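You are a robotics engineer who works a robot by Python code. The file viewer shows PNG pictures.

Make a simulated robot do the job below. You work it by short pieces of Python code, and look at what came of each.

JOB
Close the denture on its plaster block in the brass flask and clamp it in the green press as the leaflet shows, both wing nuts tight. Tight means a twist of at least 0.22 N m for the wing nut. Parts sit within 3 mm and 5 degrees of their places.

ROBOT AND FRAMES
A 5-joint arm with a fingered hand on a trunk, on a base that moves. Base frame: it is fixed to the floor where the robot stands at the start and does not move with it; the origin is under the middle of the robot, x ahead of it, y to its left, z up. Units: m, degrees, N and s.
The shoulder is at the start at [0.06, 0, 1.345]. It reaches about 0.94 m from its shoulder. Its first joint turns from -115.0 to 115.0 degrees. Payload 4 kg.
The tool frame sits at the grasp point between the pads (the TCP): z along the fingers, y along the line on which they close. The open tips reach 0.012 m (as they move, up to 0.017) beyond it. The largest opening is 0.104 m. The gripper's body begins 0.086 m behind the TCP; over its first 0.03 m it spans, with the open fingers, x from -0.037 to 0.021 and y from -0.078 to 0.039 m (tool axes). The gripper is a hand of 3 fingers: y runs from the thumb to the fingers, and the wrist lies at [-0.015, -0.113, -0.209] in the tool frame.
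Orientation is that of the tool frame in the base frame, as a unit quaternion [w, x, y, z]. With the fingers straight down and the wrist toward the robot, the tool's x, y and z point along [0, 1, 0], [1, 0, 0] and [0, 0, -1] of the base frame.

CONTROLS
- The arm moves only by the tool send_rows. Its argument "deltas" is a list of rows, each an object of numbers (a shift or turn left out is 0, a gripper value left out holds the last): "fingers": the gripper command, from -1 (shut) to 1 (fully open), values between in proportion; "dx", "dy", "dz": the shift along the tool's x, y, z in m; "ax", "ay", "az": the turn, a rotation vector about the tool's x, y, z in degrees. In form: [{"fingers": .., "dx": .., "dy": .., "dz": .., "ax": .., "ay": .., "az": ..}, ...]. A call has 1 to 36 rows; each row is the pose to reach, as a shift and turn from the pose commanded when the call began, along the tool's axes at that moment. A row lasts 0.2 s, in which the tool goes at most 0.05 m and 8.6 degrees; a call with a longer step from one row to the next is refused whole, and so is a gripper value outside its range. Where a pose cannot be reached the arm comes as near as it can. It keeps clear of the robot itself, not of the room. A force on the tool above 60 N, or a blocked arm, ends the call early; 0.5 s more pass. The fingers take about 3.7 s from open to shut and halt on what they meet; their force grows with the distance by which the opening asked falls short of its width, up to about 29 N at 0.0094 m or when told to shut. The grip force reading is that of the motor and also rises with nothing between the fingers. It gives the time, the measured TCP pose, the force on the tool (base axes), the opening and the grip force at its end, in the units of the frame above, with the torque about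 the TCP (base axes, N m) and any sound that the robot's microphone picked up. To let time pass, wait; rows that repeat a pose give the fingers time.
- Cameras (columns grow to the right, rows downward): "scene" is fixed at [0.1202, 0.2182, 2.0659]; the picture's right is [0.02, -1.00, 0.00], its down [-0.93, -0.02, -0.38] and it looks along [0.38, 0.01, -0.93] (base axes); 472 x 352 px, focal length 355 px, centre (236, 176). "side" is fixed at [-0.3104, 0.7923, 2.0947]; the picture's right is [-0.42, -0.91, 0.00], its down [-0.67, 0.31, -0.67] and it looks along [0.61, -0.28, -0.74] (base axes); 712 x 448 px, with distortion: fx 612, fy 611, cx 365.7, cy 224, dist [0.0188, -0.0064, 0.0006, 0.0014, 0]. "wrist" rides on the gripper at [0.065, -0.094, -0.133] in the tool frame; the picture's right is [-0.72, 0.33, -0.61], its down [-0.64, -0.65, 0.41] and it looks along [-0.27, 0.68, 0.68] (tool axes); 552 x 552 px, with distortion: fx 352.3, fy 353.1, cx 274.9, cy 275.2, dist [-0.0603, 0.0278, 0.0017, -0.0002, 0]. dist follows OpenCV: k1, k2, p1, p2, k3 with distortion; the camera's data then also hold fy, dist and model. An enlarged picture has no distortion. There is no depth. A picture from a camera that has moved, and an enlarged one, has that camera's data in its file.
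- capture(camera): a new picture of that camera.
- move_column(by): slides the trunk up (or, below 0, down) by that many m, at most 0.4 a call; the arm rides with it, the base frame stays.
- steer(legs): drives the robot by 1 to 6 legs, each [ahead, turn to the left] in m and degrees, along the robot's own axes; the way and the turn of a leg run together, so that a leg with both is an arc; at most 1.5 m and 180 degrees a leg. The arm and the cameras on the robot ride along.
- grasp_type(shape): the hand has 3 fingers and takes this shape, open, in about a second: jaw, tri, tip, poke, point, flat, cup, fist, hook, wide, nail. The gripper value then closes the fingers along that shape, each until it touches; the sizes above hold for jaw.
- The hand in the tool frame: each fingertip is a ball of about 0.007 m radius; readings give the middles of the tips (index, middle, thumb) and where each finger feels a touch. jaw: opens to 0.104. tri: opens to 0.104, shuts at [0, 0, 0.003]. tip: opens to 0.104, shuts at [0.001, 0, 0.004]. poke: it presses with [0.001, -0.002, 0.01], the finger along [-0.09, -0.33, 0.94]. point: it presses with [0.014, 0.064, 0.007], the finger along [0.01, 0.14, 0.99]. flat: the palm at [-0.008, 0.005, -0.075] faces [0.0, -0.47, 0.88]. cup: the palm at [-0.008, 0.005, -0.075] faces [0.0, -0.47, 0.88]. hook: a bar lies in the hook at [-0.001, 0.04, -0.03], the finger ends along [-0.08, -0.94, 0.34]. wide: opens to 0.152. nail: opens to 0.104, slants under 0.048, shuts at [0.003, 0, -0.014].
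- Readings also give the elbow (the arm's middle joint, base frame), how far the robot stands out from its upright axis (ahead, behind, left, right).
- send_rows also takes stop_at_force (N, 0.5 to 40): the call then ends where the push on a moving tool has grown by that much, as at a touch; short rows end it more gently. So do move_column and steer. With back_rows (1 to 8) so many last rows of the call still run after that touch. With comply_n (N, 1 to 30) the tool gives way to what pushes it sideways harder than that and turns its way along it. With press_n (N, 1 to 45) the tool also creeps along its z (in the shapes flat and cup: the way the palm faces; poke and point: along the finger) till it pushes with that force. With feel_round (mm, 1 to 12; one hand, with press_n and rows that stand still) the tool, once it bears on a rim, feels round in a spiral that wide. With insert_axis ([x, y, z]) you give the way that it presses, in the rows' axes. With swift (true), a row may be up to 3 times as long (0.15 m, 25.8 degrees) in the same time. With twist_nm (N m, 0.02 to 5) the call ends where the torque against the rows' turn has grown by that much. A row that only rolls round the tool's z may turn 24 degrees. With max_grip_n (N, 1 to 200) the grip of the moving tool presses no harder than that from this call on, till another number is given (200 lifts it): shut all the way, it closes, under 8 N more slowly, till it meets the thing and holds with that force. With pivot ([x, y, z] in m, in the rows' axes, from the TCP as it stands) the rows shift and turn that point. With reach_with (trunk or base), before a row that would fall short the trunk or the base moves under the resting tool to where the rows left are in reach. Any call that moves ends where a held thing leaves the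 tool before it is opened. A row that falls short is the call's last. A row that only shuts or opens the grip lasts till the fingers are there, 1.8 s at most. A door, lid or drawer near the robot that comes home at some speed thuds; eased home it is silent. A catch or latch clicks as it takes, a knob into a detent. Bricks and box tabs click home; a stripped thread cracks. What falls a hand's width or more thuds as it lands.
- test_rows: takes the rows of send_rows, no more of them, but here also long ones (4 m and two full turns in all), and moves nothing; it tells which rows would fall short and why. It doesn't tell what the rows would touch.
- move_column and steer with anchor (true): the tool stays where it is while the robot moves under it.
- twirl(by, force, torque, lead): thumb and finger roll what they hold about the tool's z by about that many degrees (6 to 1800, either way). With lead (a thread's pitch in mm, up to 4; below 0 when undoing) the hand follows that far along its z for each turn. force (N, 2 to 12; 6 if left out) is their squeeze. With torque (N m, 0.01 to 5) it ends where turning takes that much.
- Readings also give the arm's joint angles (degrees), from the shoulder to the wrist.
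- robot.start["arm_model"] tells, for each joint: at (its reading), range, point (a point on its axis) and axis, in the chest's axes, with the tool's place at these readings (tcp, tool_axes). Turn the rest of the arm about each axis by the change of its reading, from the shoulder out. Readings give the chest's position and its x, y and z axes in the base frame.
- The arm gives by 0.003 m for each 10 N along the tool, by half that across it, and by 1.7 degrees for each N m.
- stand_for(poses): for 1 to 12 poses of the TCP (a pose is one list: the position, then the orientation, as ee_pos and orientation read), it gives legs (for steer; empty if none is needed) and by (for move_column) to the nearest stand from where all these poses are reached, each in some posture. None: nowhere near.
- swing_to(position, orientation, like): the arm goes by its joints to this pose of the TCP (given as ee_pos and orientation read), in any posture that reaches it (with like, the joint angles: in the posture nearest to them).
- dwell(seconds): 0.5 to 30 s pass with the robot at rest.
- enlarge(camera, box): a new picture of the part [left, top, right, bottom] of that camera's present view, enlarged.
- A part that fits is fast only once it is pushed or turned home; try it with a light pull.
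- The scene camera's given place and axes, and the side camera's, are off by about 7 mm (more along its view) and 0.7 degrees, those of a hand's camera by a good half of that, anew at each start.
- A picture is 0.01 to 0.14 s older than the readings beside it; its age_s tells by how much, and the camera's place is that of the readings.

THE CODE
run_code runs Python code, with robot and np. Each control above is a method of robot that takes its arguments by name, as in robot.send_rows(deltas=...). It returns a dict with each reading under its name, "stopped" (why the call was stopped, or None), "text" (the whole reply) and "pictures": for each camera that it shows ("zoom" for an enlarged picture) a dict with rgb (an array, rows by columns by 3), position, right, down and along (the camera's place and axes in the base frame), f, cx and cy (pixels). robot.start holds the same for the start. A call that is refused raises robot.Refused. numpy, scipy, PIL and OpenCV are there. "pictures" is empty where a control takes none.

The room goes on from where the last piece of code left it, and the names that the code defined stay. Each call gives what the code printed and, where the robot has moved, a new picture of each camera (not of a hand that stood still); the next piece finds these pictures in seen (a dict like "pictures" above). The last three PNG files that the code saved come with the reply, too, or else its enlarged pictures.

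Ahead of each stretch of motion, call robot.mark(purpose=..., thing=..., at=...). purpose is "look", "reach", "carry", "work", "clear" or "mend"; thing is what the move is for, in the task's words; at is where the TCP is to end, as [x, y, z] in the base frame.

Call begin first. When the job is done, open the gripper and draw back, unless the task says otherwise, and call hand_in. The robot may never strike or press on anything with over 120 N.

Request:
begin()

```text
The code runs in /workdir/runs/start0.
time: 0.0
ee_pos: [0.4016, -0.1987, 1.0214]
orientation: [0.208, 0.856, 0.454, 0.134]
wrist_force: [0.3, -0.2, -1.3]
torque: [0.04, -0.01, 0.0]
width: 0.1035
grasp_force: 0.0
shape: jaw
fingertips: [[0.0062, 0.0582, 0.0032], [-0.0114, 0.0584, 0.0033], [0.0001, -0.0587, 0.002]]
joint angles: [32.5, 59.0, 0.0, 146.1, 0.0, -90.6, 2.5]
elbow: [0.3239, -0.1646, 1.4874]
trunk travel left (down, up): [-0.858, 0.132]
robot x, y, heading: [0.0013, -0.003, 0.0]
stands out: [0.46, 0.286, 0.326, 0.326]
chest position: [-0.0007, 0.0001, 1.3449]
chest axes: [[1.0, 0.0, 0.0], [0.0, 1.0, 0.0], [0.0, 0.0, 1.0]]
at 0 s; pictures: scene, wrist, side
```

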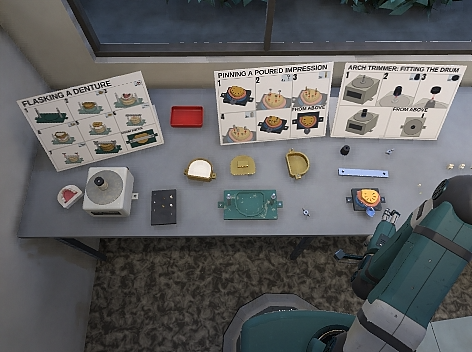

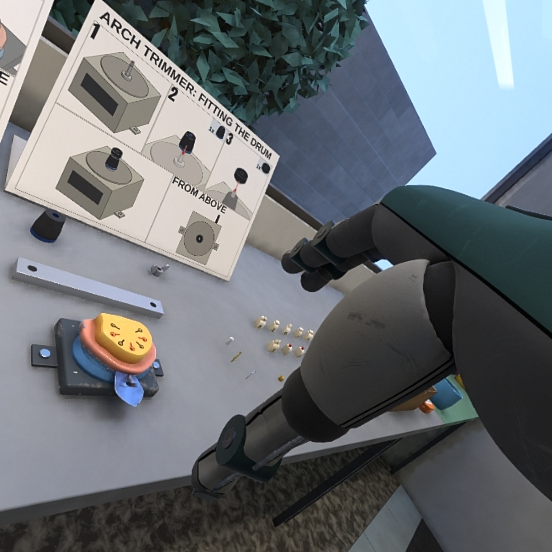

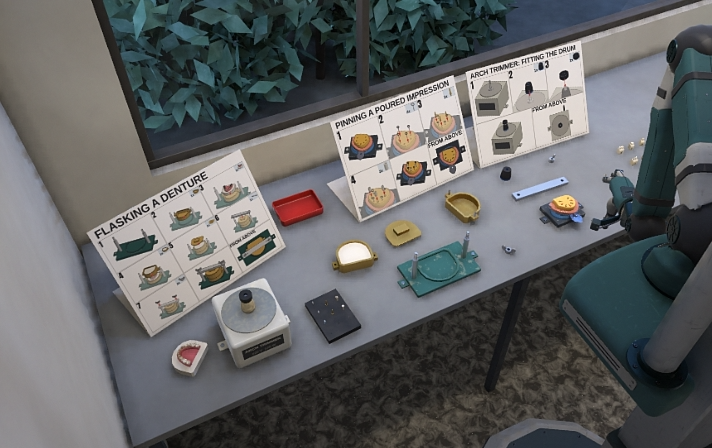

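```python
from PIL import Image
import json
print(robot.start.keys())
print(robot.start['arm_model'])
for k,v in robot.start['pictures'].items():
    print(k,{a:b for a,b in v.items() if a!='rgb'})
def save(p,name,scale=1):
    im=Image.fromarray(p['rgb'] if isinstance(p,dict) else p)
    if scale!=1: im=im.resize((int(im.width*scale),int(im.height*scale)),Image.LANCZOS)
    im.save(name)
r=robot.enlarge(camera='scene',box=[10,65,170,175]); save(r['pictures']['zoom'],'a.png',2); print(r['pictures']['zoom']['rgb'].shape)
r=robot.enlarge(camera='side',box=[80,145,295,340]); save(r['pictures']['zoom'],'b.png',2);print(r['pictures']['zoom']['rgb'].shape)
print(r['text'])
```

```text
dict_keys(['stopped', 'text', 'time', 'ee_pos', 'orientation', 'wrist_force', 'torque', 'width', 'grasp_force', 'shape', 'fingertips', 'joint angles', 'elbow', 'trunk travel left (down, up)', 'robot x, y, heading', 'stands out', 'chest position', 'chest axes', 'pictures', 'arm_model'])
{'at': [32.48, 58.96, 0.0, 146.08, 0.0, -90.63, 2.54], 'range': [[-112.0, 112.0], [-18.0, 155.0], [0.0, 0.0], [2.0, 147.0], [0.0, 0.0], [-115.0, 115.0], [-172.0, 172.0]], 'point': [[0.06, 0.0, -0.0999], [0.06, 0.0, 0.0001], [0.1336, -0.0469, 0.0526], [0.3215, -0.1665, 0.143], [0.3096, -0.1589, 0.0244], [0.2235, -0.1041, -0.1941], [0.2772, -0.1383, -0.223]], 'axis': [[0.0, 0.0, -1.0], [0.537, 0.8436, 0.0], [0.0, 0.0, 0.0], [0.537, 0.8436, 0.0], [0.0, 0.0, 0.0], [0.537, 0.8436, 0.0], [0.7682, -0.489, -0.4132]], 'slides': [False, False, False, False, False, False, False], 'tcp': [0.4012, -0.1975, -0.3228], 'tool_axes': [[0.5519, 0.833, 0.0403], [0.7215, -0.5011, 0.4779], [0.4183, -0.2347, -0.8775]]}
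scene {'position': array([0.1202, 0.2182, 2.0659]), 'right': array([ 0.0233, -0.9997,  0.    ]), 'down': array([-0.9253, -0.0216, -0.3785]), 'along': array([ 0.3784,  0.0088, -0.9256]), 'f': 355.3, 'cx': 236.0, 'cy': 176.0, 'age_s': 0.078}
wrist {'position': array([ 0.3138, -0.0644,  1.0961]), 'right': array([-0.4191, -0.6203,  0.6631]), 'down': array([-0.654 , -0.3004, -0.6943]), 'along': array([ 0.6299, -0.7246, -0.2798]), 'f': 352.3, 'cx': 274.9, 'cy': 275.2, 'fy': 353.1, 'dist': array([-0.0603,  0.0278,  0.0017, -0.0002,  0.    ]), 'model': 'radial', 'age_s': 0.096}
side {'position': array([-0.3104,  0.7923,  2.0947]), 'right': array([-0.4223, -0.9065,  0.    ]), 'down': array([-0.6703,  0.3122, -0.6733]), 'along': array([ 0.6103, -0.2843, -0.7394]), 'f': 612.0, 'cx': 365.7, 'cy': 224.0, 'fy': 611.0, 'dist': array([ 0.0188, -0.0064,  0.0006,  0.0014,  0.    ]), 'model': 'radial', 'age_s': 0.081}
(352, 472, 3)
(449, 712, 3)
2.30 times; it has an f, cx and cy of its own
at 0 s; pictures: a.png, b.png
```

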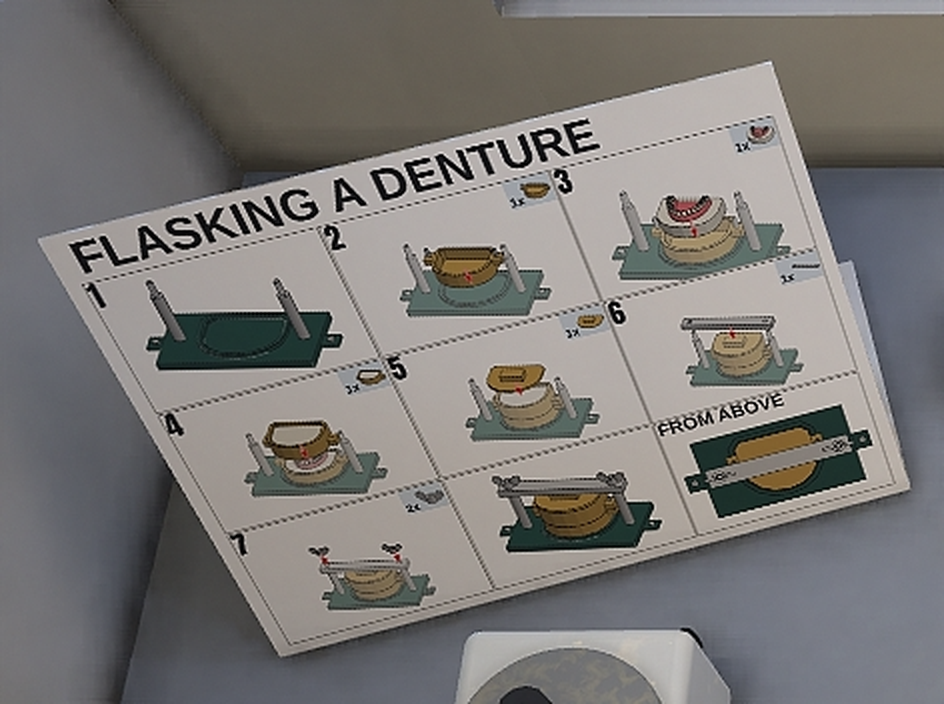

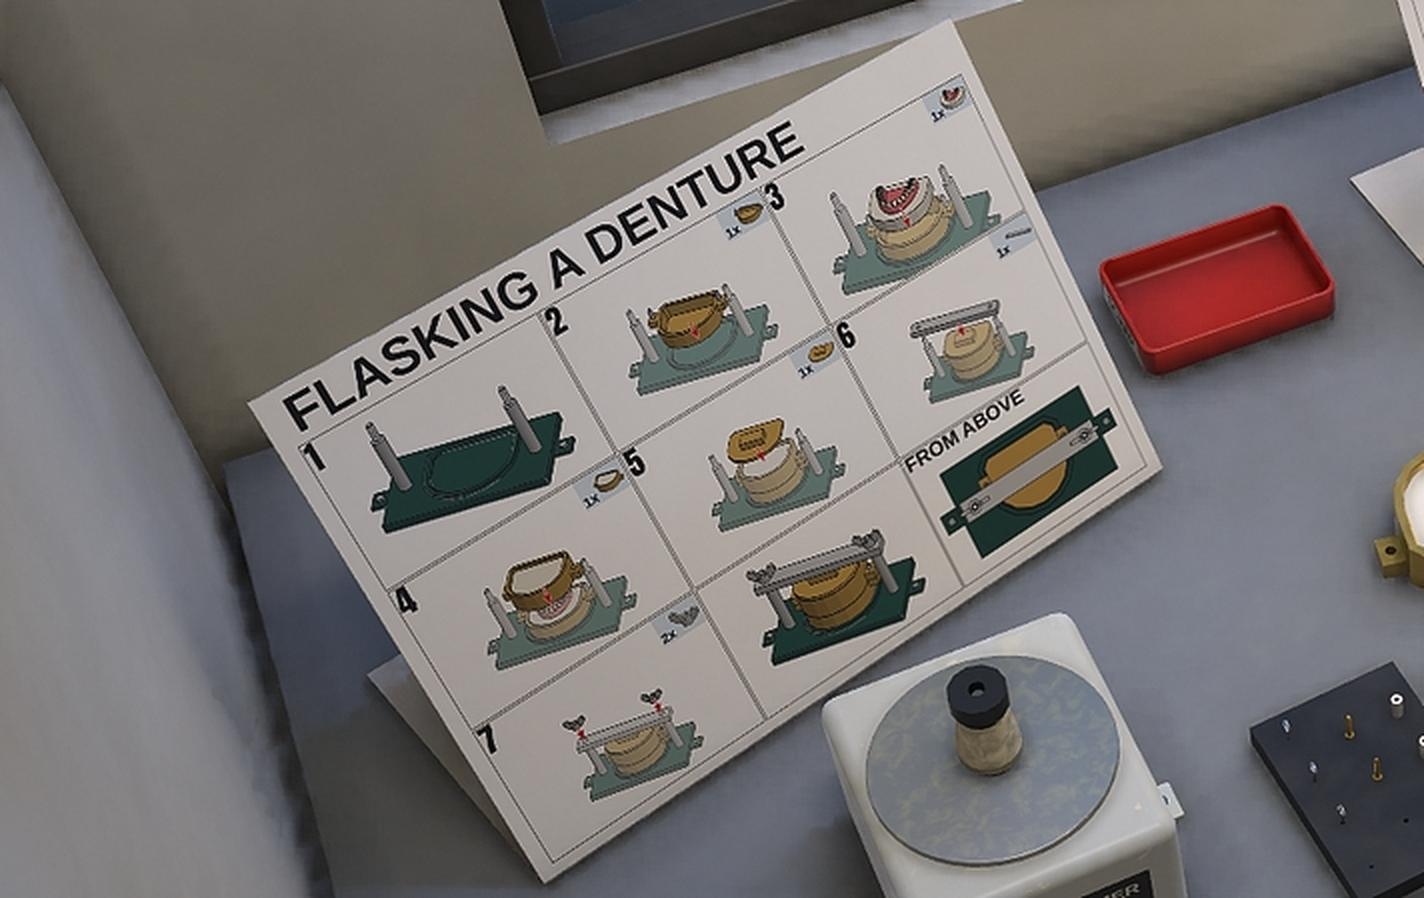

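```python
def zoom(cam,box,name=None,scale=2):
    r=robot.enlarge(camera=cam,box=[float(b) for b in box]); p=r['pictures']['zoom']
    if name: save(p,name,scale)
    return p
zoom('side',[100,195,215,275],'a.png')
zoom('side',[180,165,295,245],'b.png')
zoom('side',[125,240,240,325],'c.png')
```

```text
at 0 s; pictures: a.png, b.png, c.png
```

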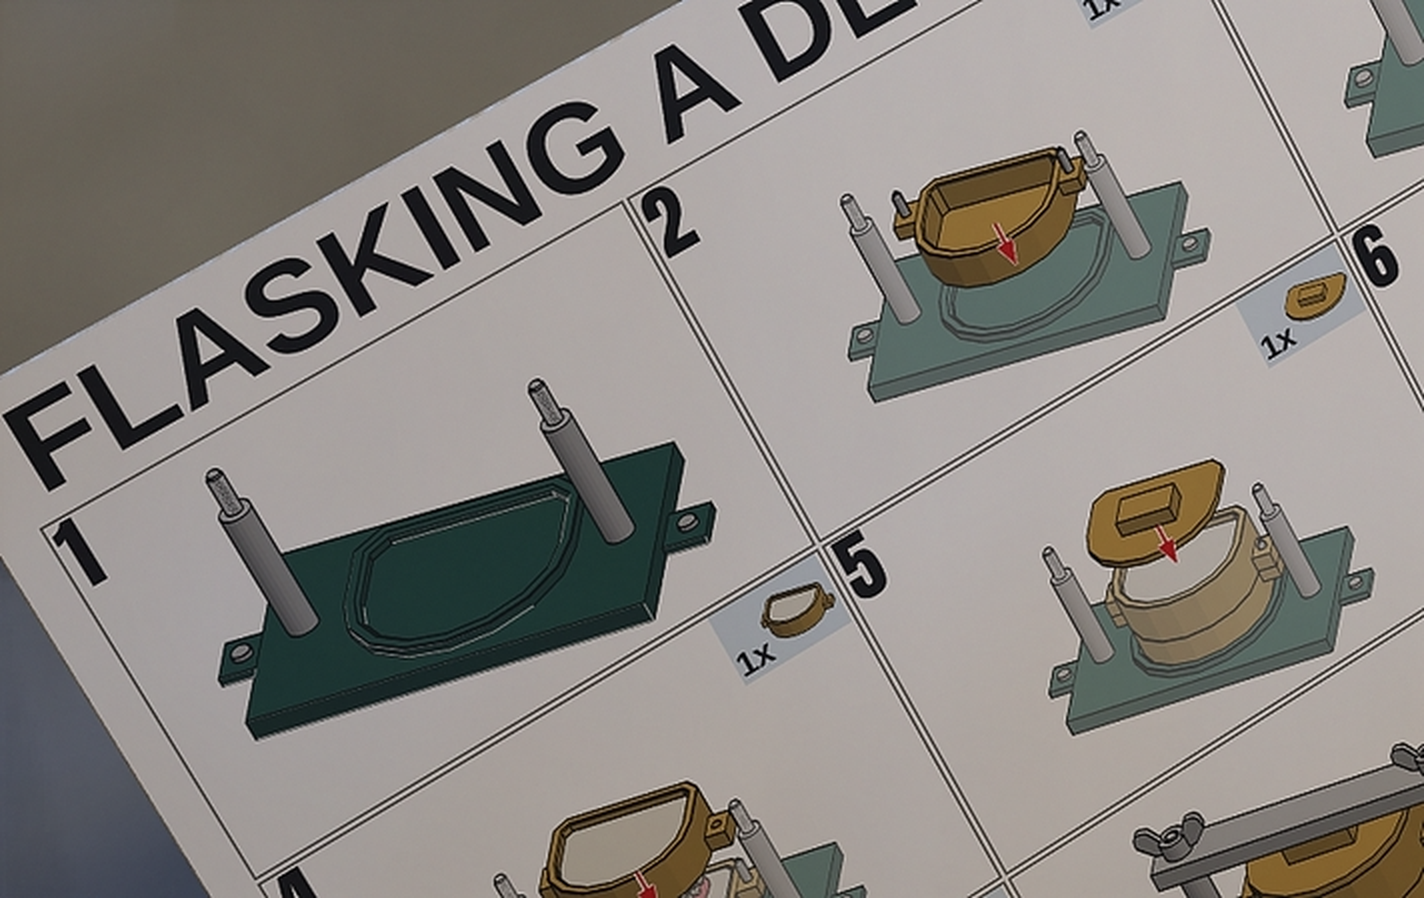

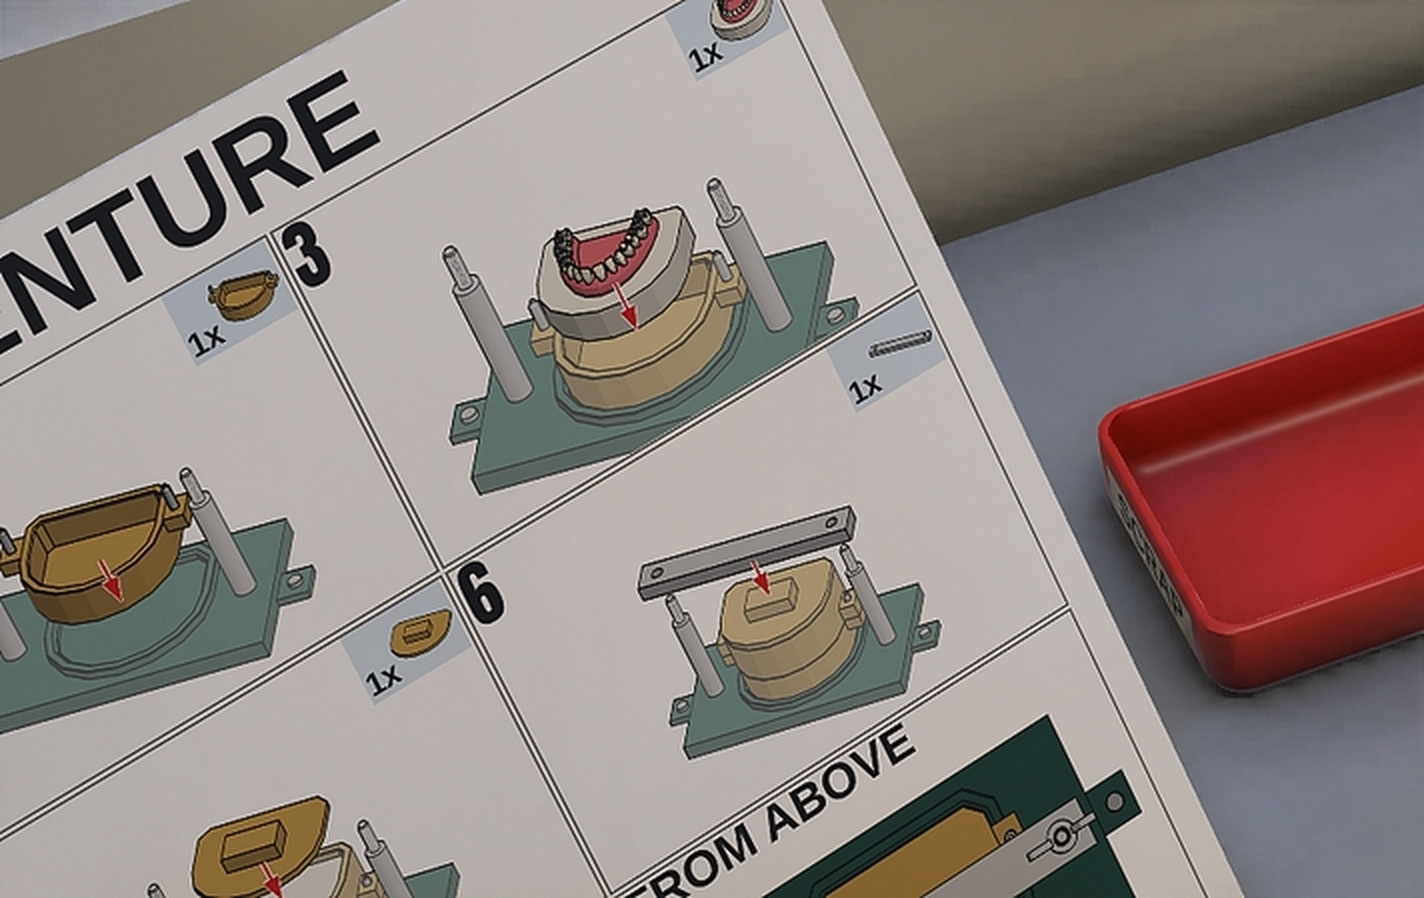

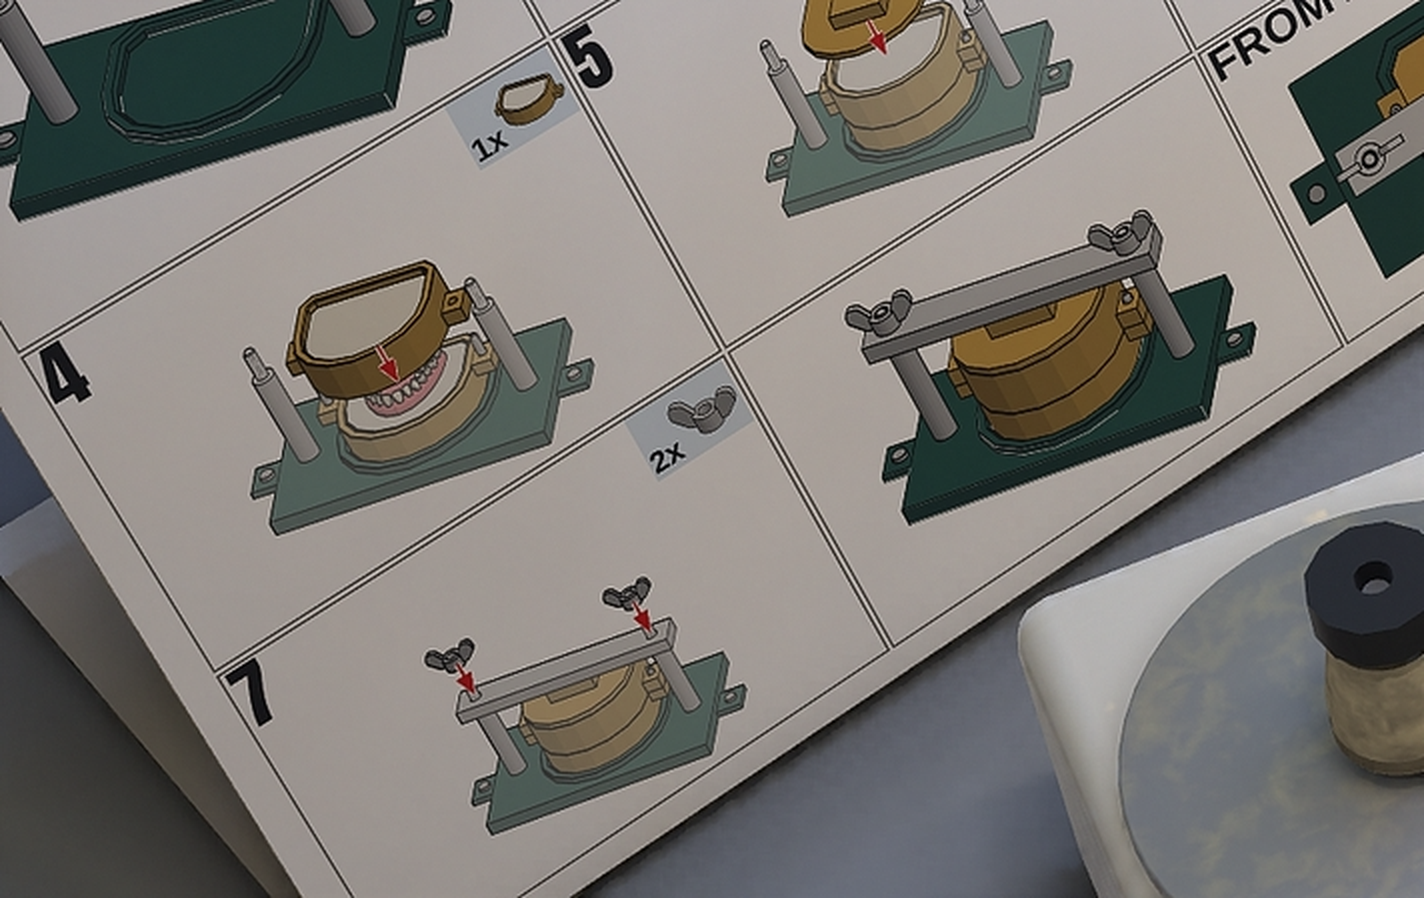

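```python
zoom('scene',[22,85,100,143],'a.png')
zoom('scene',[80,80,158,138],'b.png')
zoom('scene',[82,112,160,170],'c.png')
```

```text
at 0 s; pictures: a.png, b.png, c.png
```

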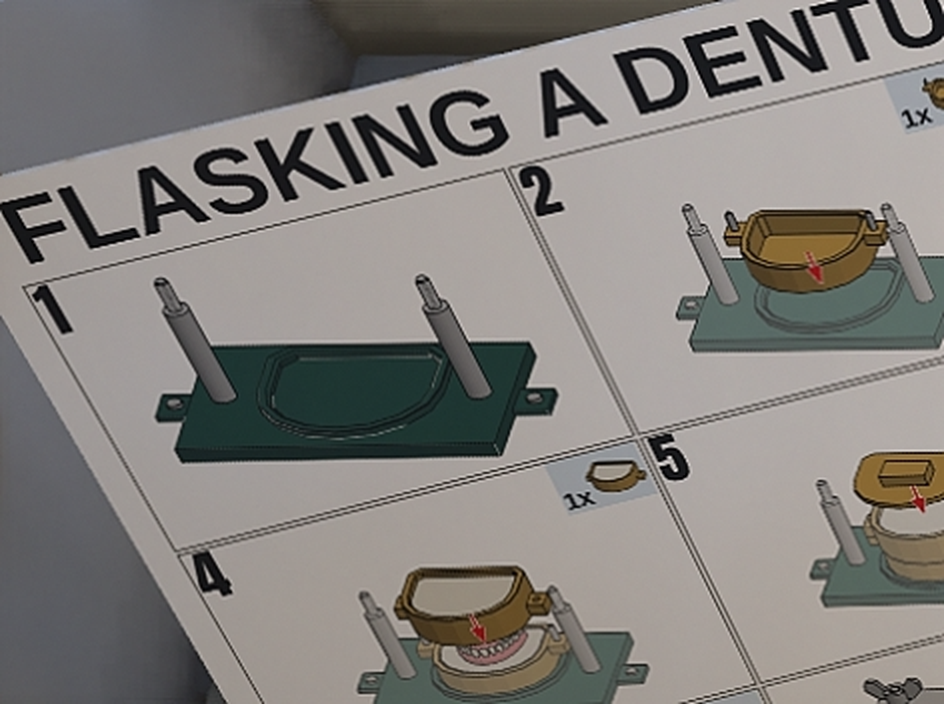

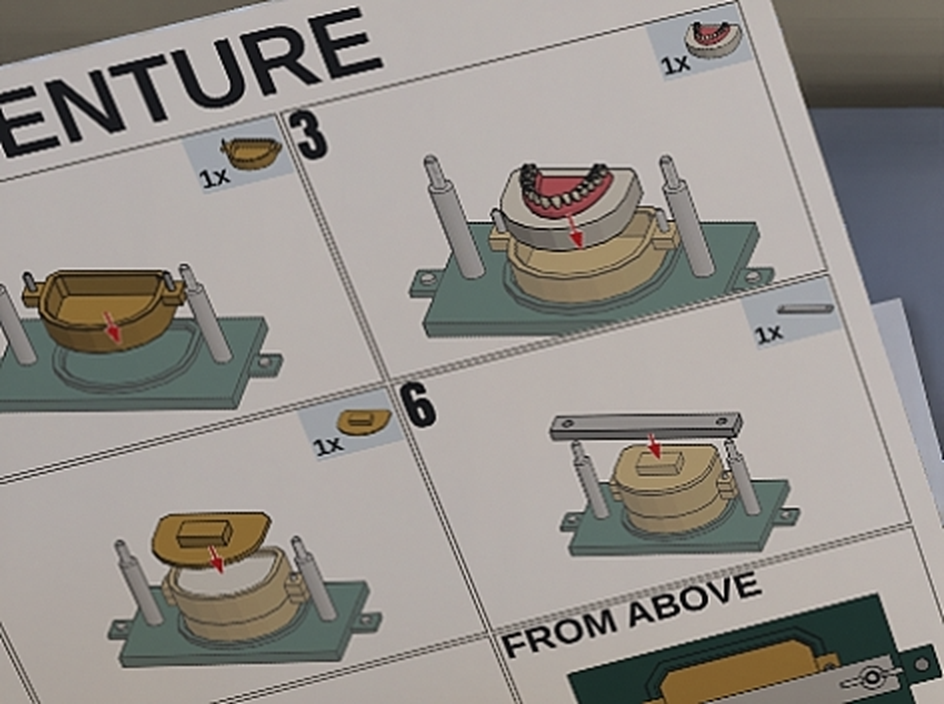

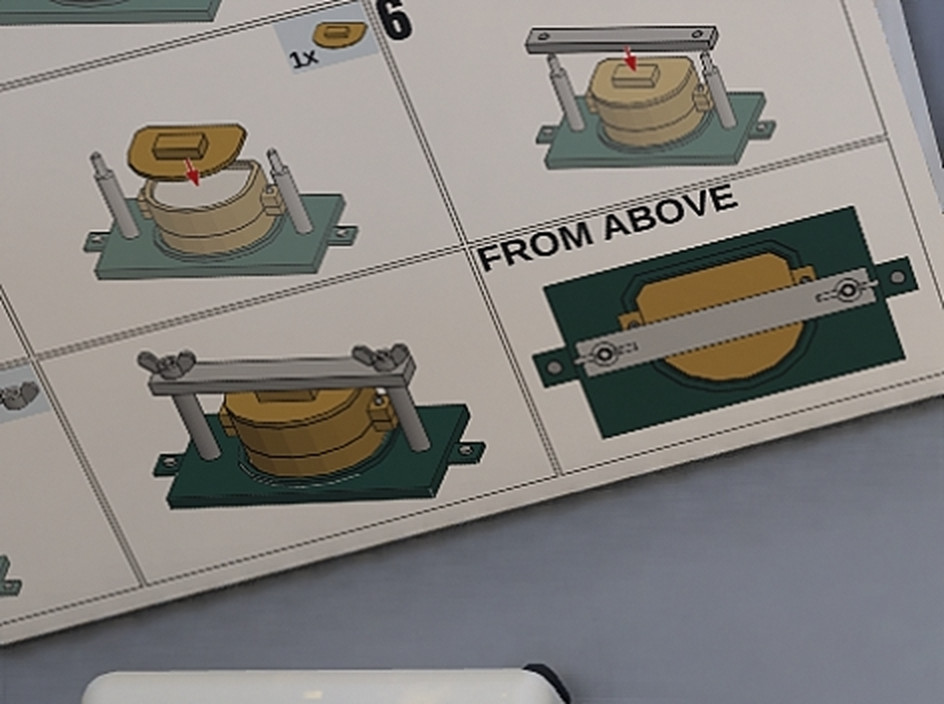

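```python
zoom('scene',[175,135,335,235],'a.png',3)
zoom('side',[320,175,530,305],'b.png')
zoom('scene',[320,130,472,235],'c.png',3)
```

```text
at 0 s; pictures: a.png, b.png, c.png
```

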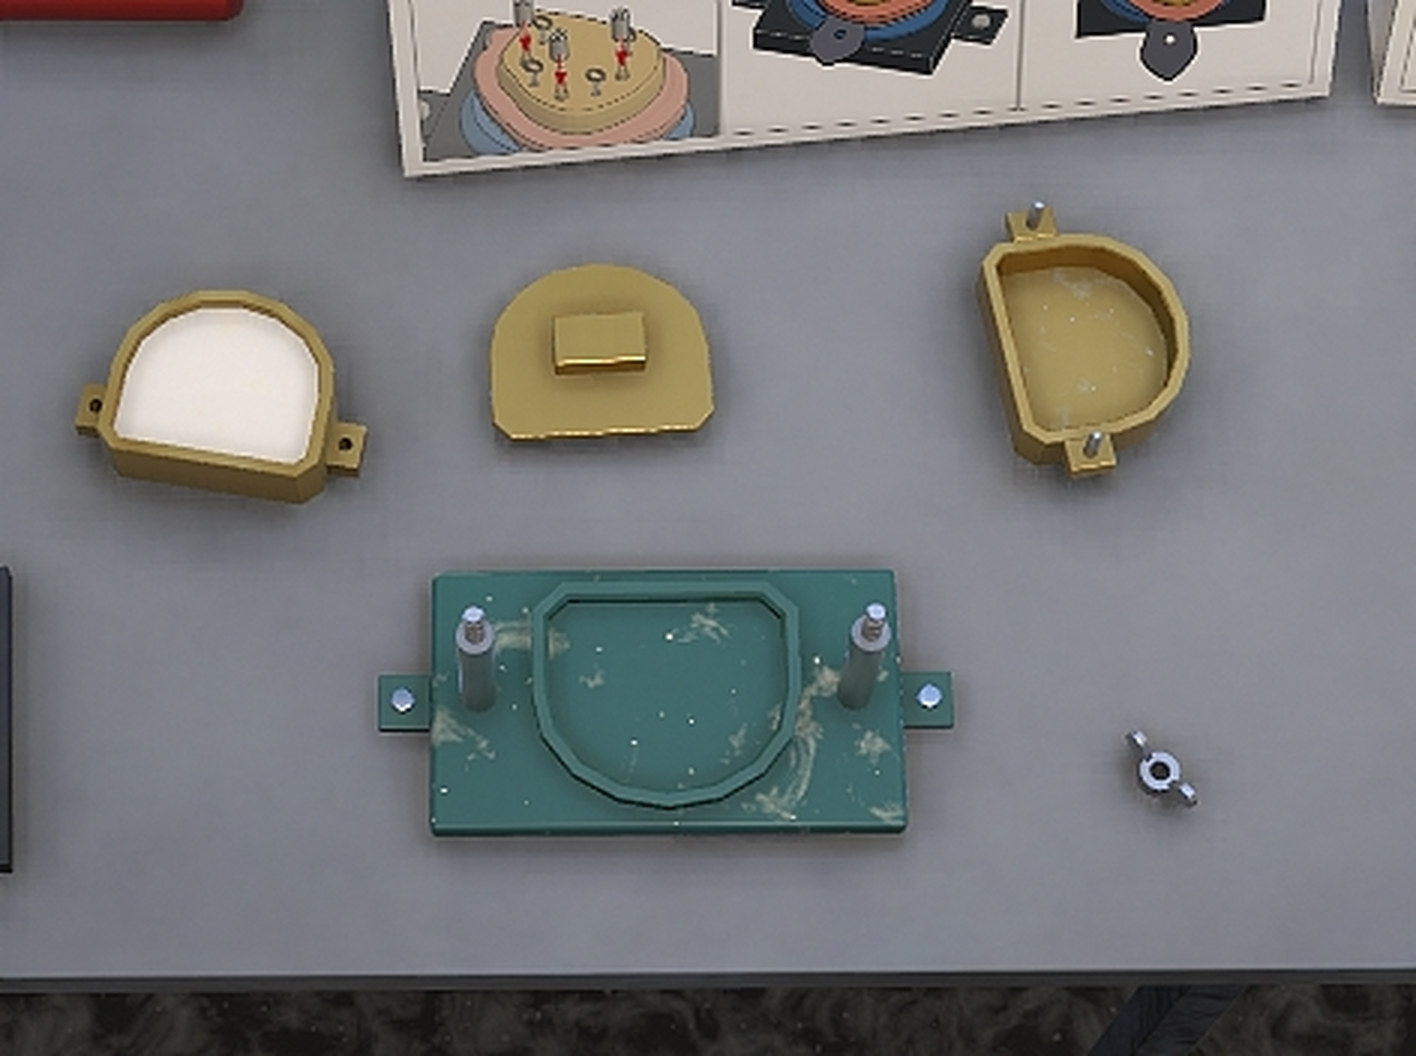

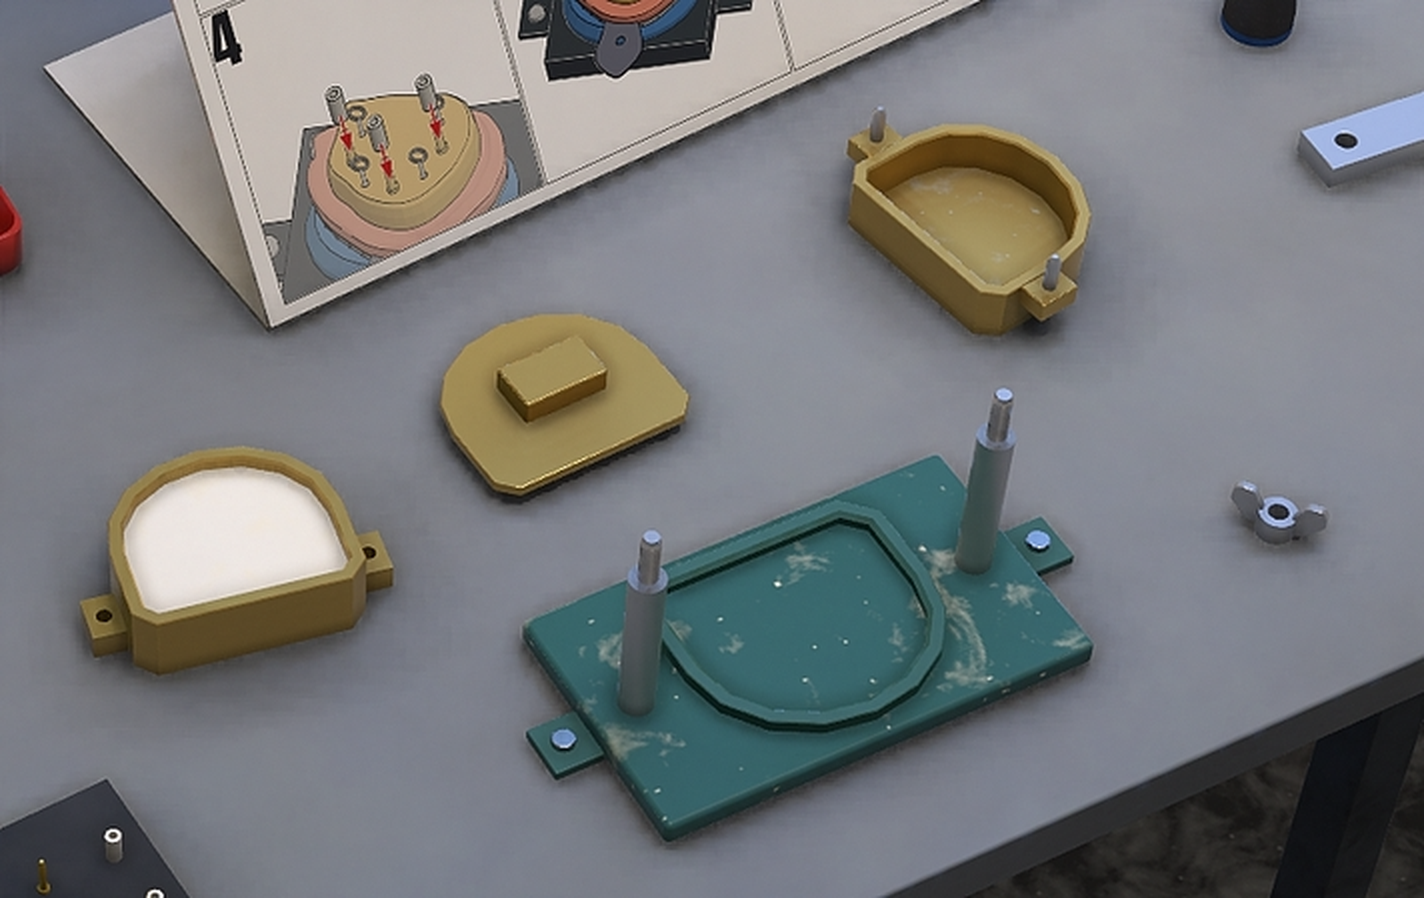

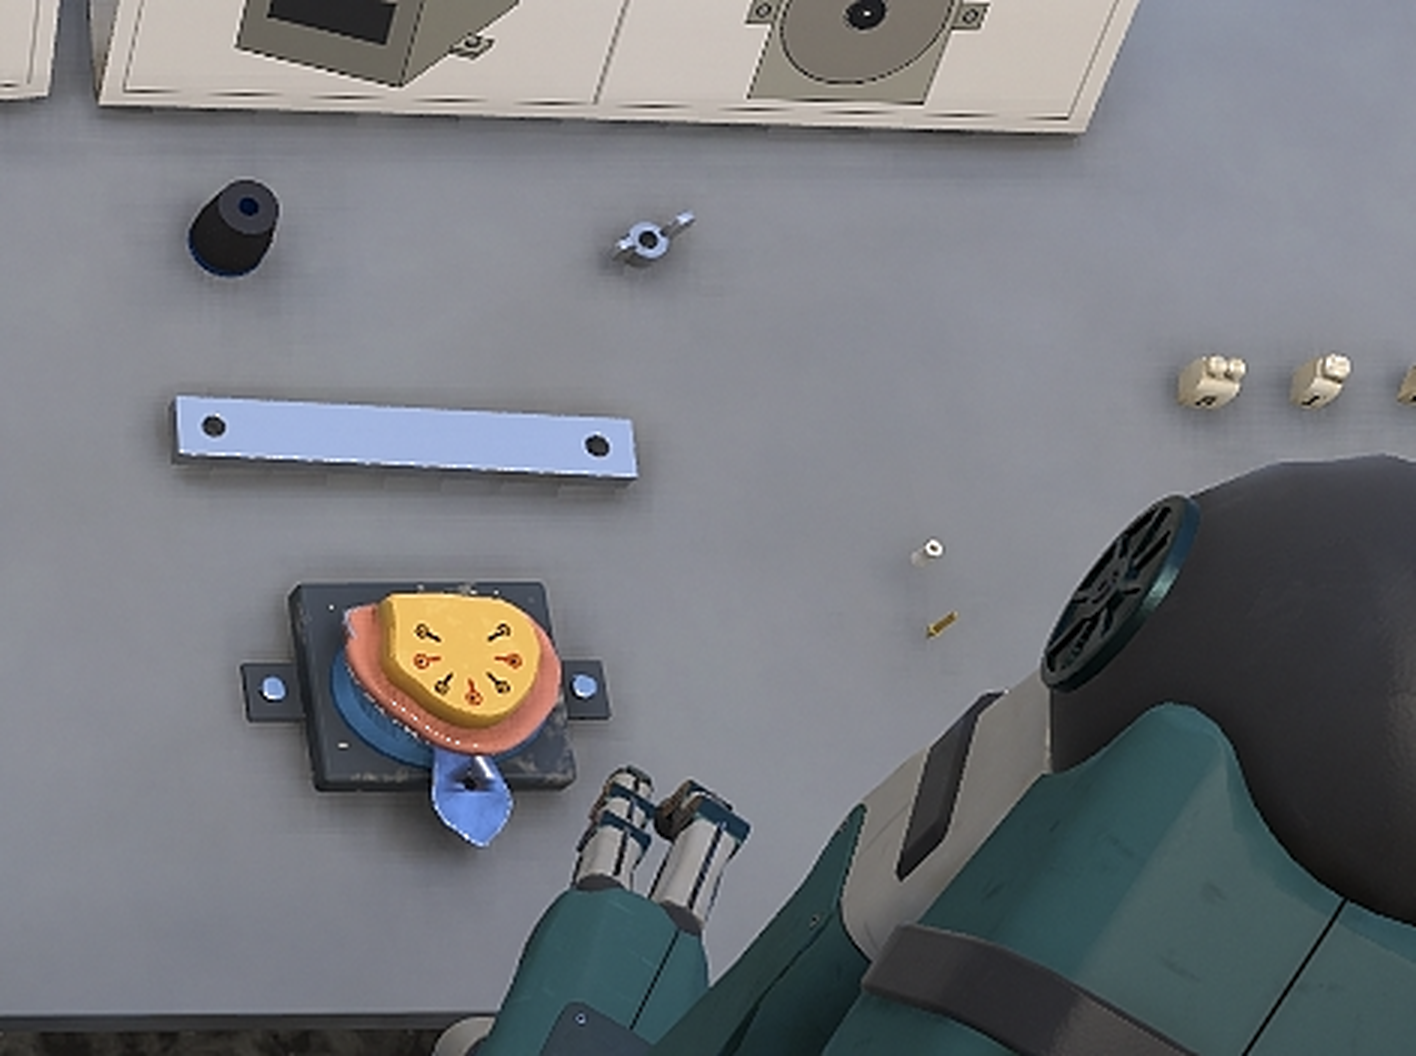

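```python
zoom('scene',[35,165,114,224],'a.png',2)
zoom('side',[135,320,254,395],'b.png')
save(robot.start['pictures']['side'],'c.png',2)
```

```text
at 0 s; pictures: a.png, b.png, c.png
```

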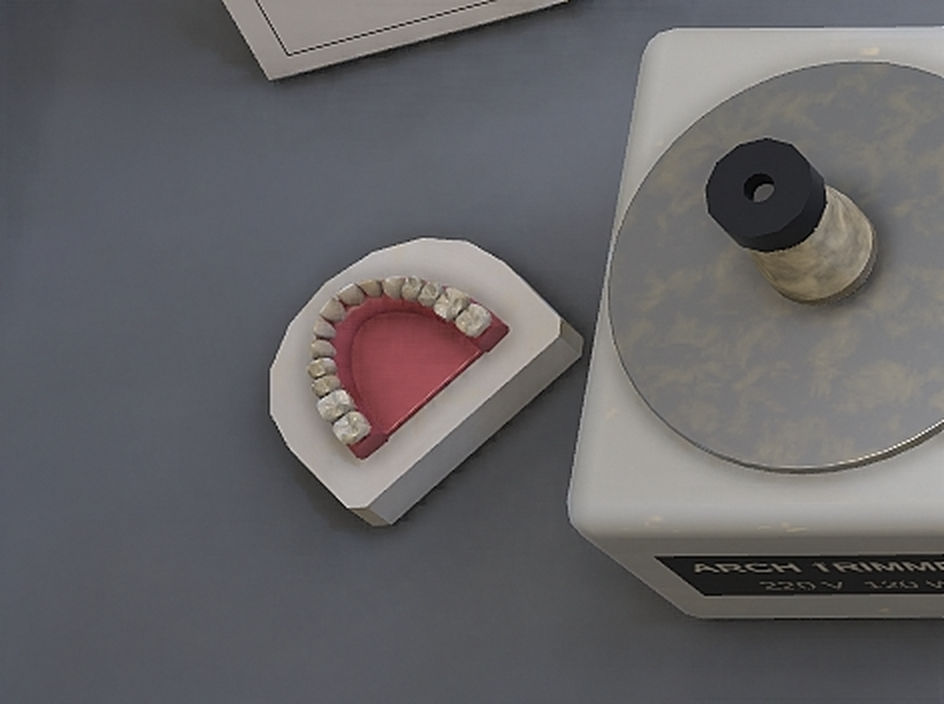

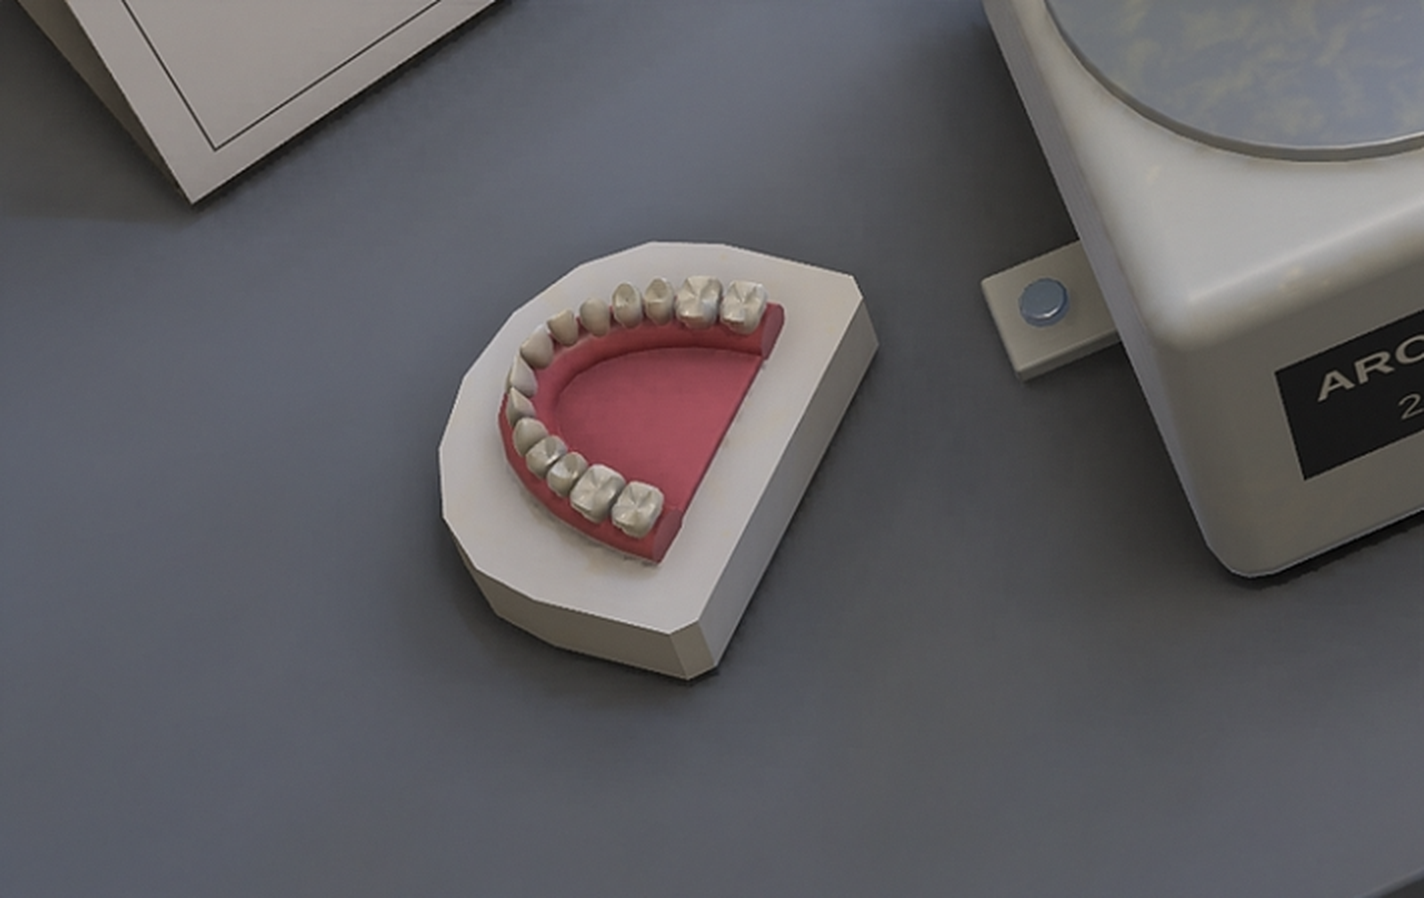

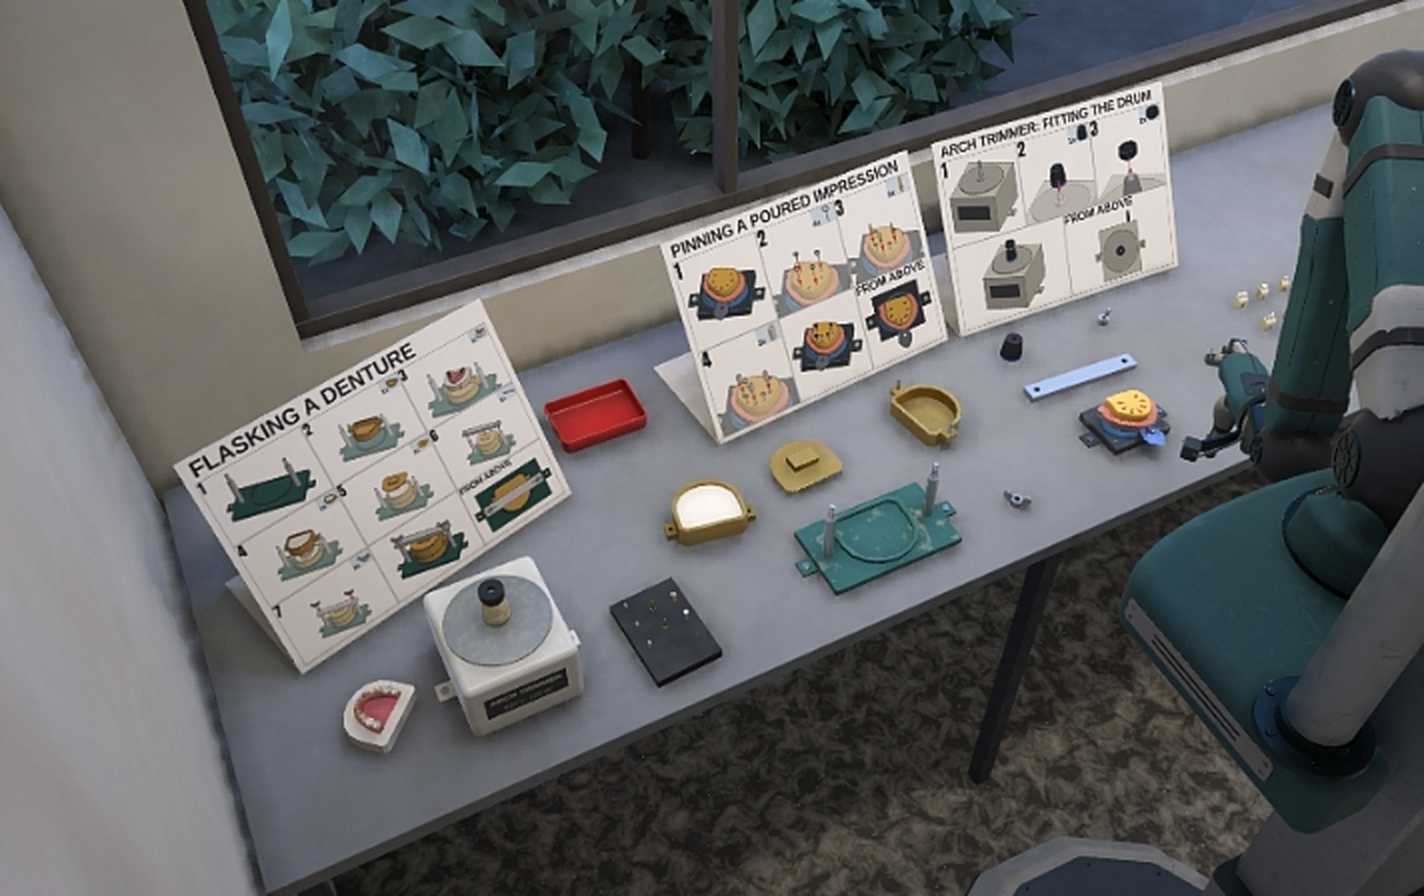

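```python
import cv2
from scipy.spatial.transform import Rotation as Rot
from scipy.optimize import least_squares
np.set_printoptions(precision=4,suppress=True,linewidth=160)
SZ={'scene':(472,352),'side':(712,448),'wrist':(552,552)}
def zoomc(cam,c,k=6,name=None,scale=2):
    W,H=SZ[cam]; w=W/k; h=H/k
    x0=min(max(c[0]-w/2,0),W-w); y0=min(max(c[1]-h/2,0),H-h)
    p=zoom(cam,[x0,y0,x0+w,y0+h],name,scale); p['cam']=cam
    return p
Z={}
Z['press_sc']=zoomc('scene',(250,204),6,'a.png',3)
Z['press_si']=zoomc('side',(439,263),6,'b.png',2)
for k in Z: print(k,{a:b for a,b in Z[k].items() if a!='rgb'},Z[k]['rgb'].shape)
p2=zoomc('scene',(250,204),6)
print(np.abs(p2['rgb'].astype(float)-Z['press_sc']['rgb']).mean())
```

```text
press_sc {'position': array([0.1202, 0.2182, 2.0659]), 'right': array([ 0.0233, -0.9997,  0.    ]), 'down': array([-0.9253, -0.0216, -0.3785]), 'along': array([ 0.3784,  0.0088, -0.9256]), 'f': 2133.7, 'cx': 151.9, 'cy': 7.9, 'age_s': 0.078, 'cam': 'scene'} (352, 472, 3)
press_si {'position': array([-0.3104,  0.7923,  2.0947]), 'right': array([-0.4223, -0.9065,  0.    ]), 'down': array([-0.6703,  0.3122, -0.6733]), 'along': array([ 0.6103, -0.2843, -0.7394]), 'f': 3678.1, 'cx': -83.9, 'cy': -10.0, 'age_s': 0.081, 'cam': 'side'} (449, 712, 3)
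0.8014393136877247
at 0 s; pictures: a.png, b.png
```

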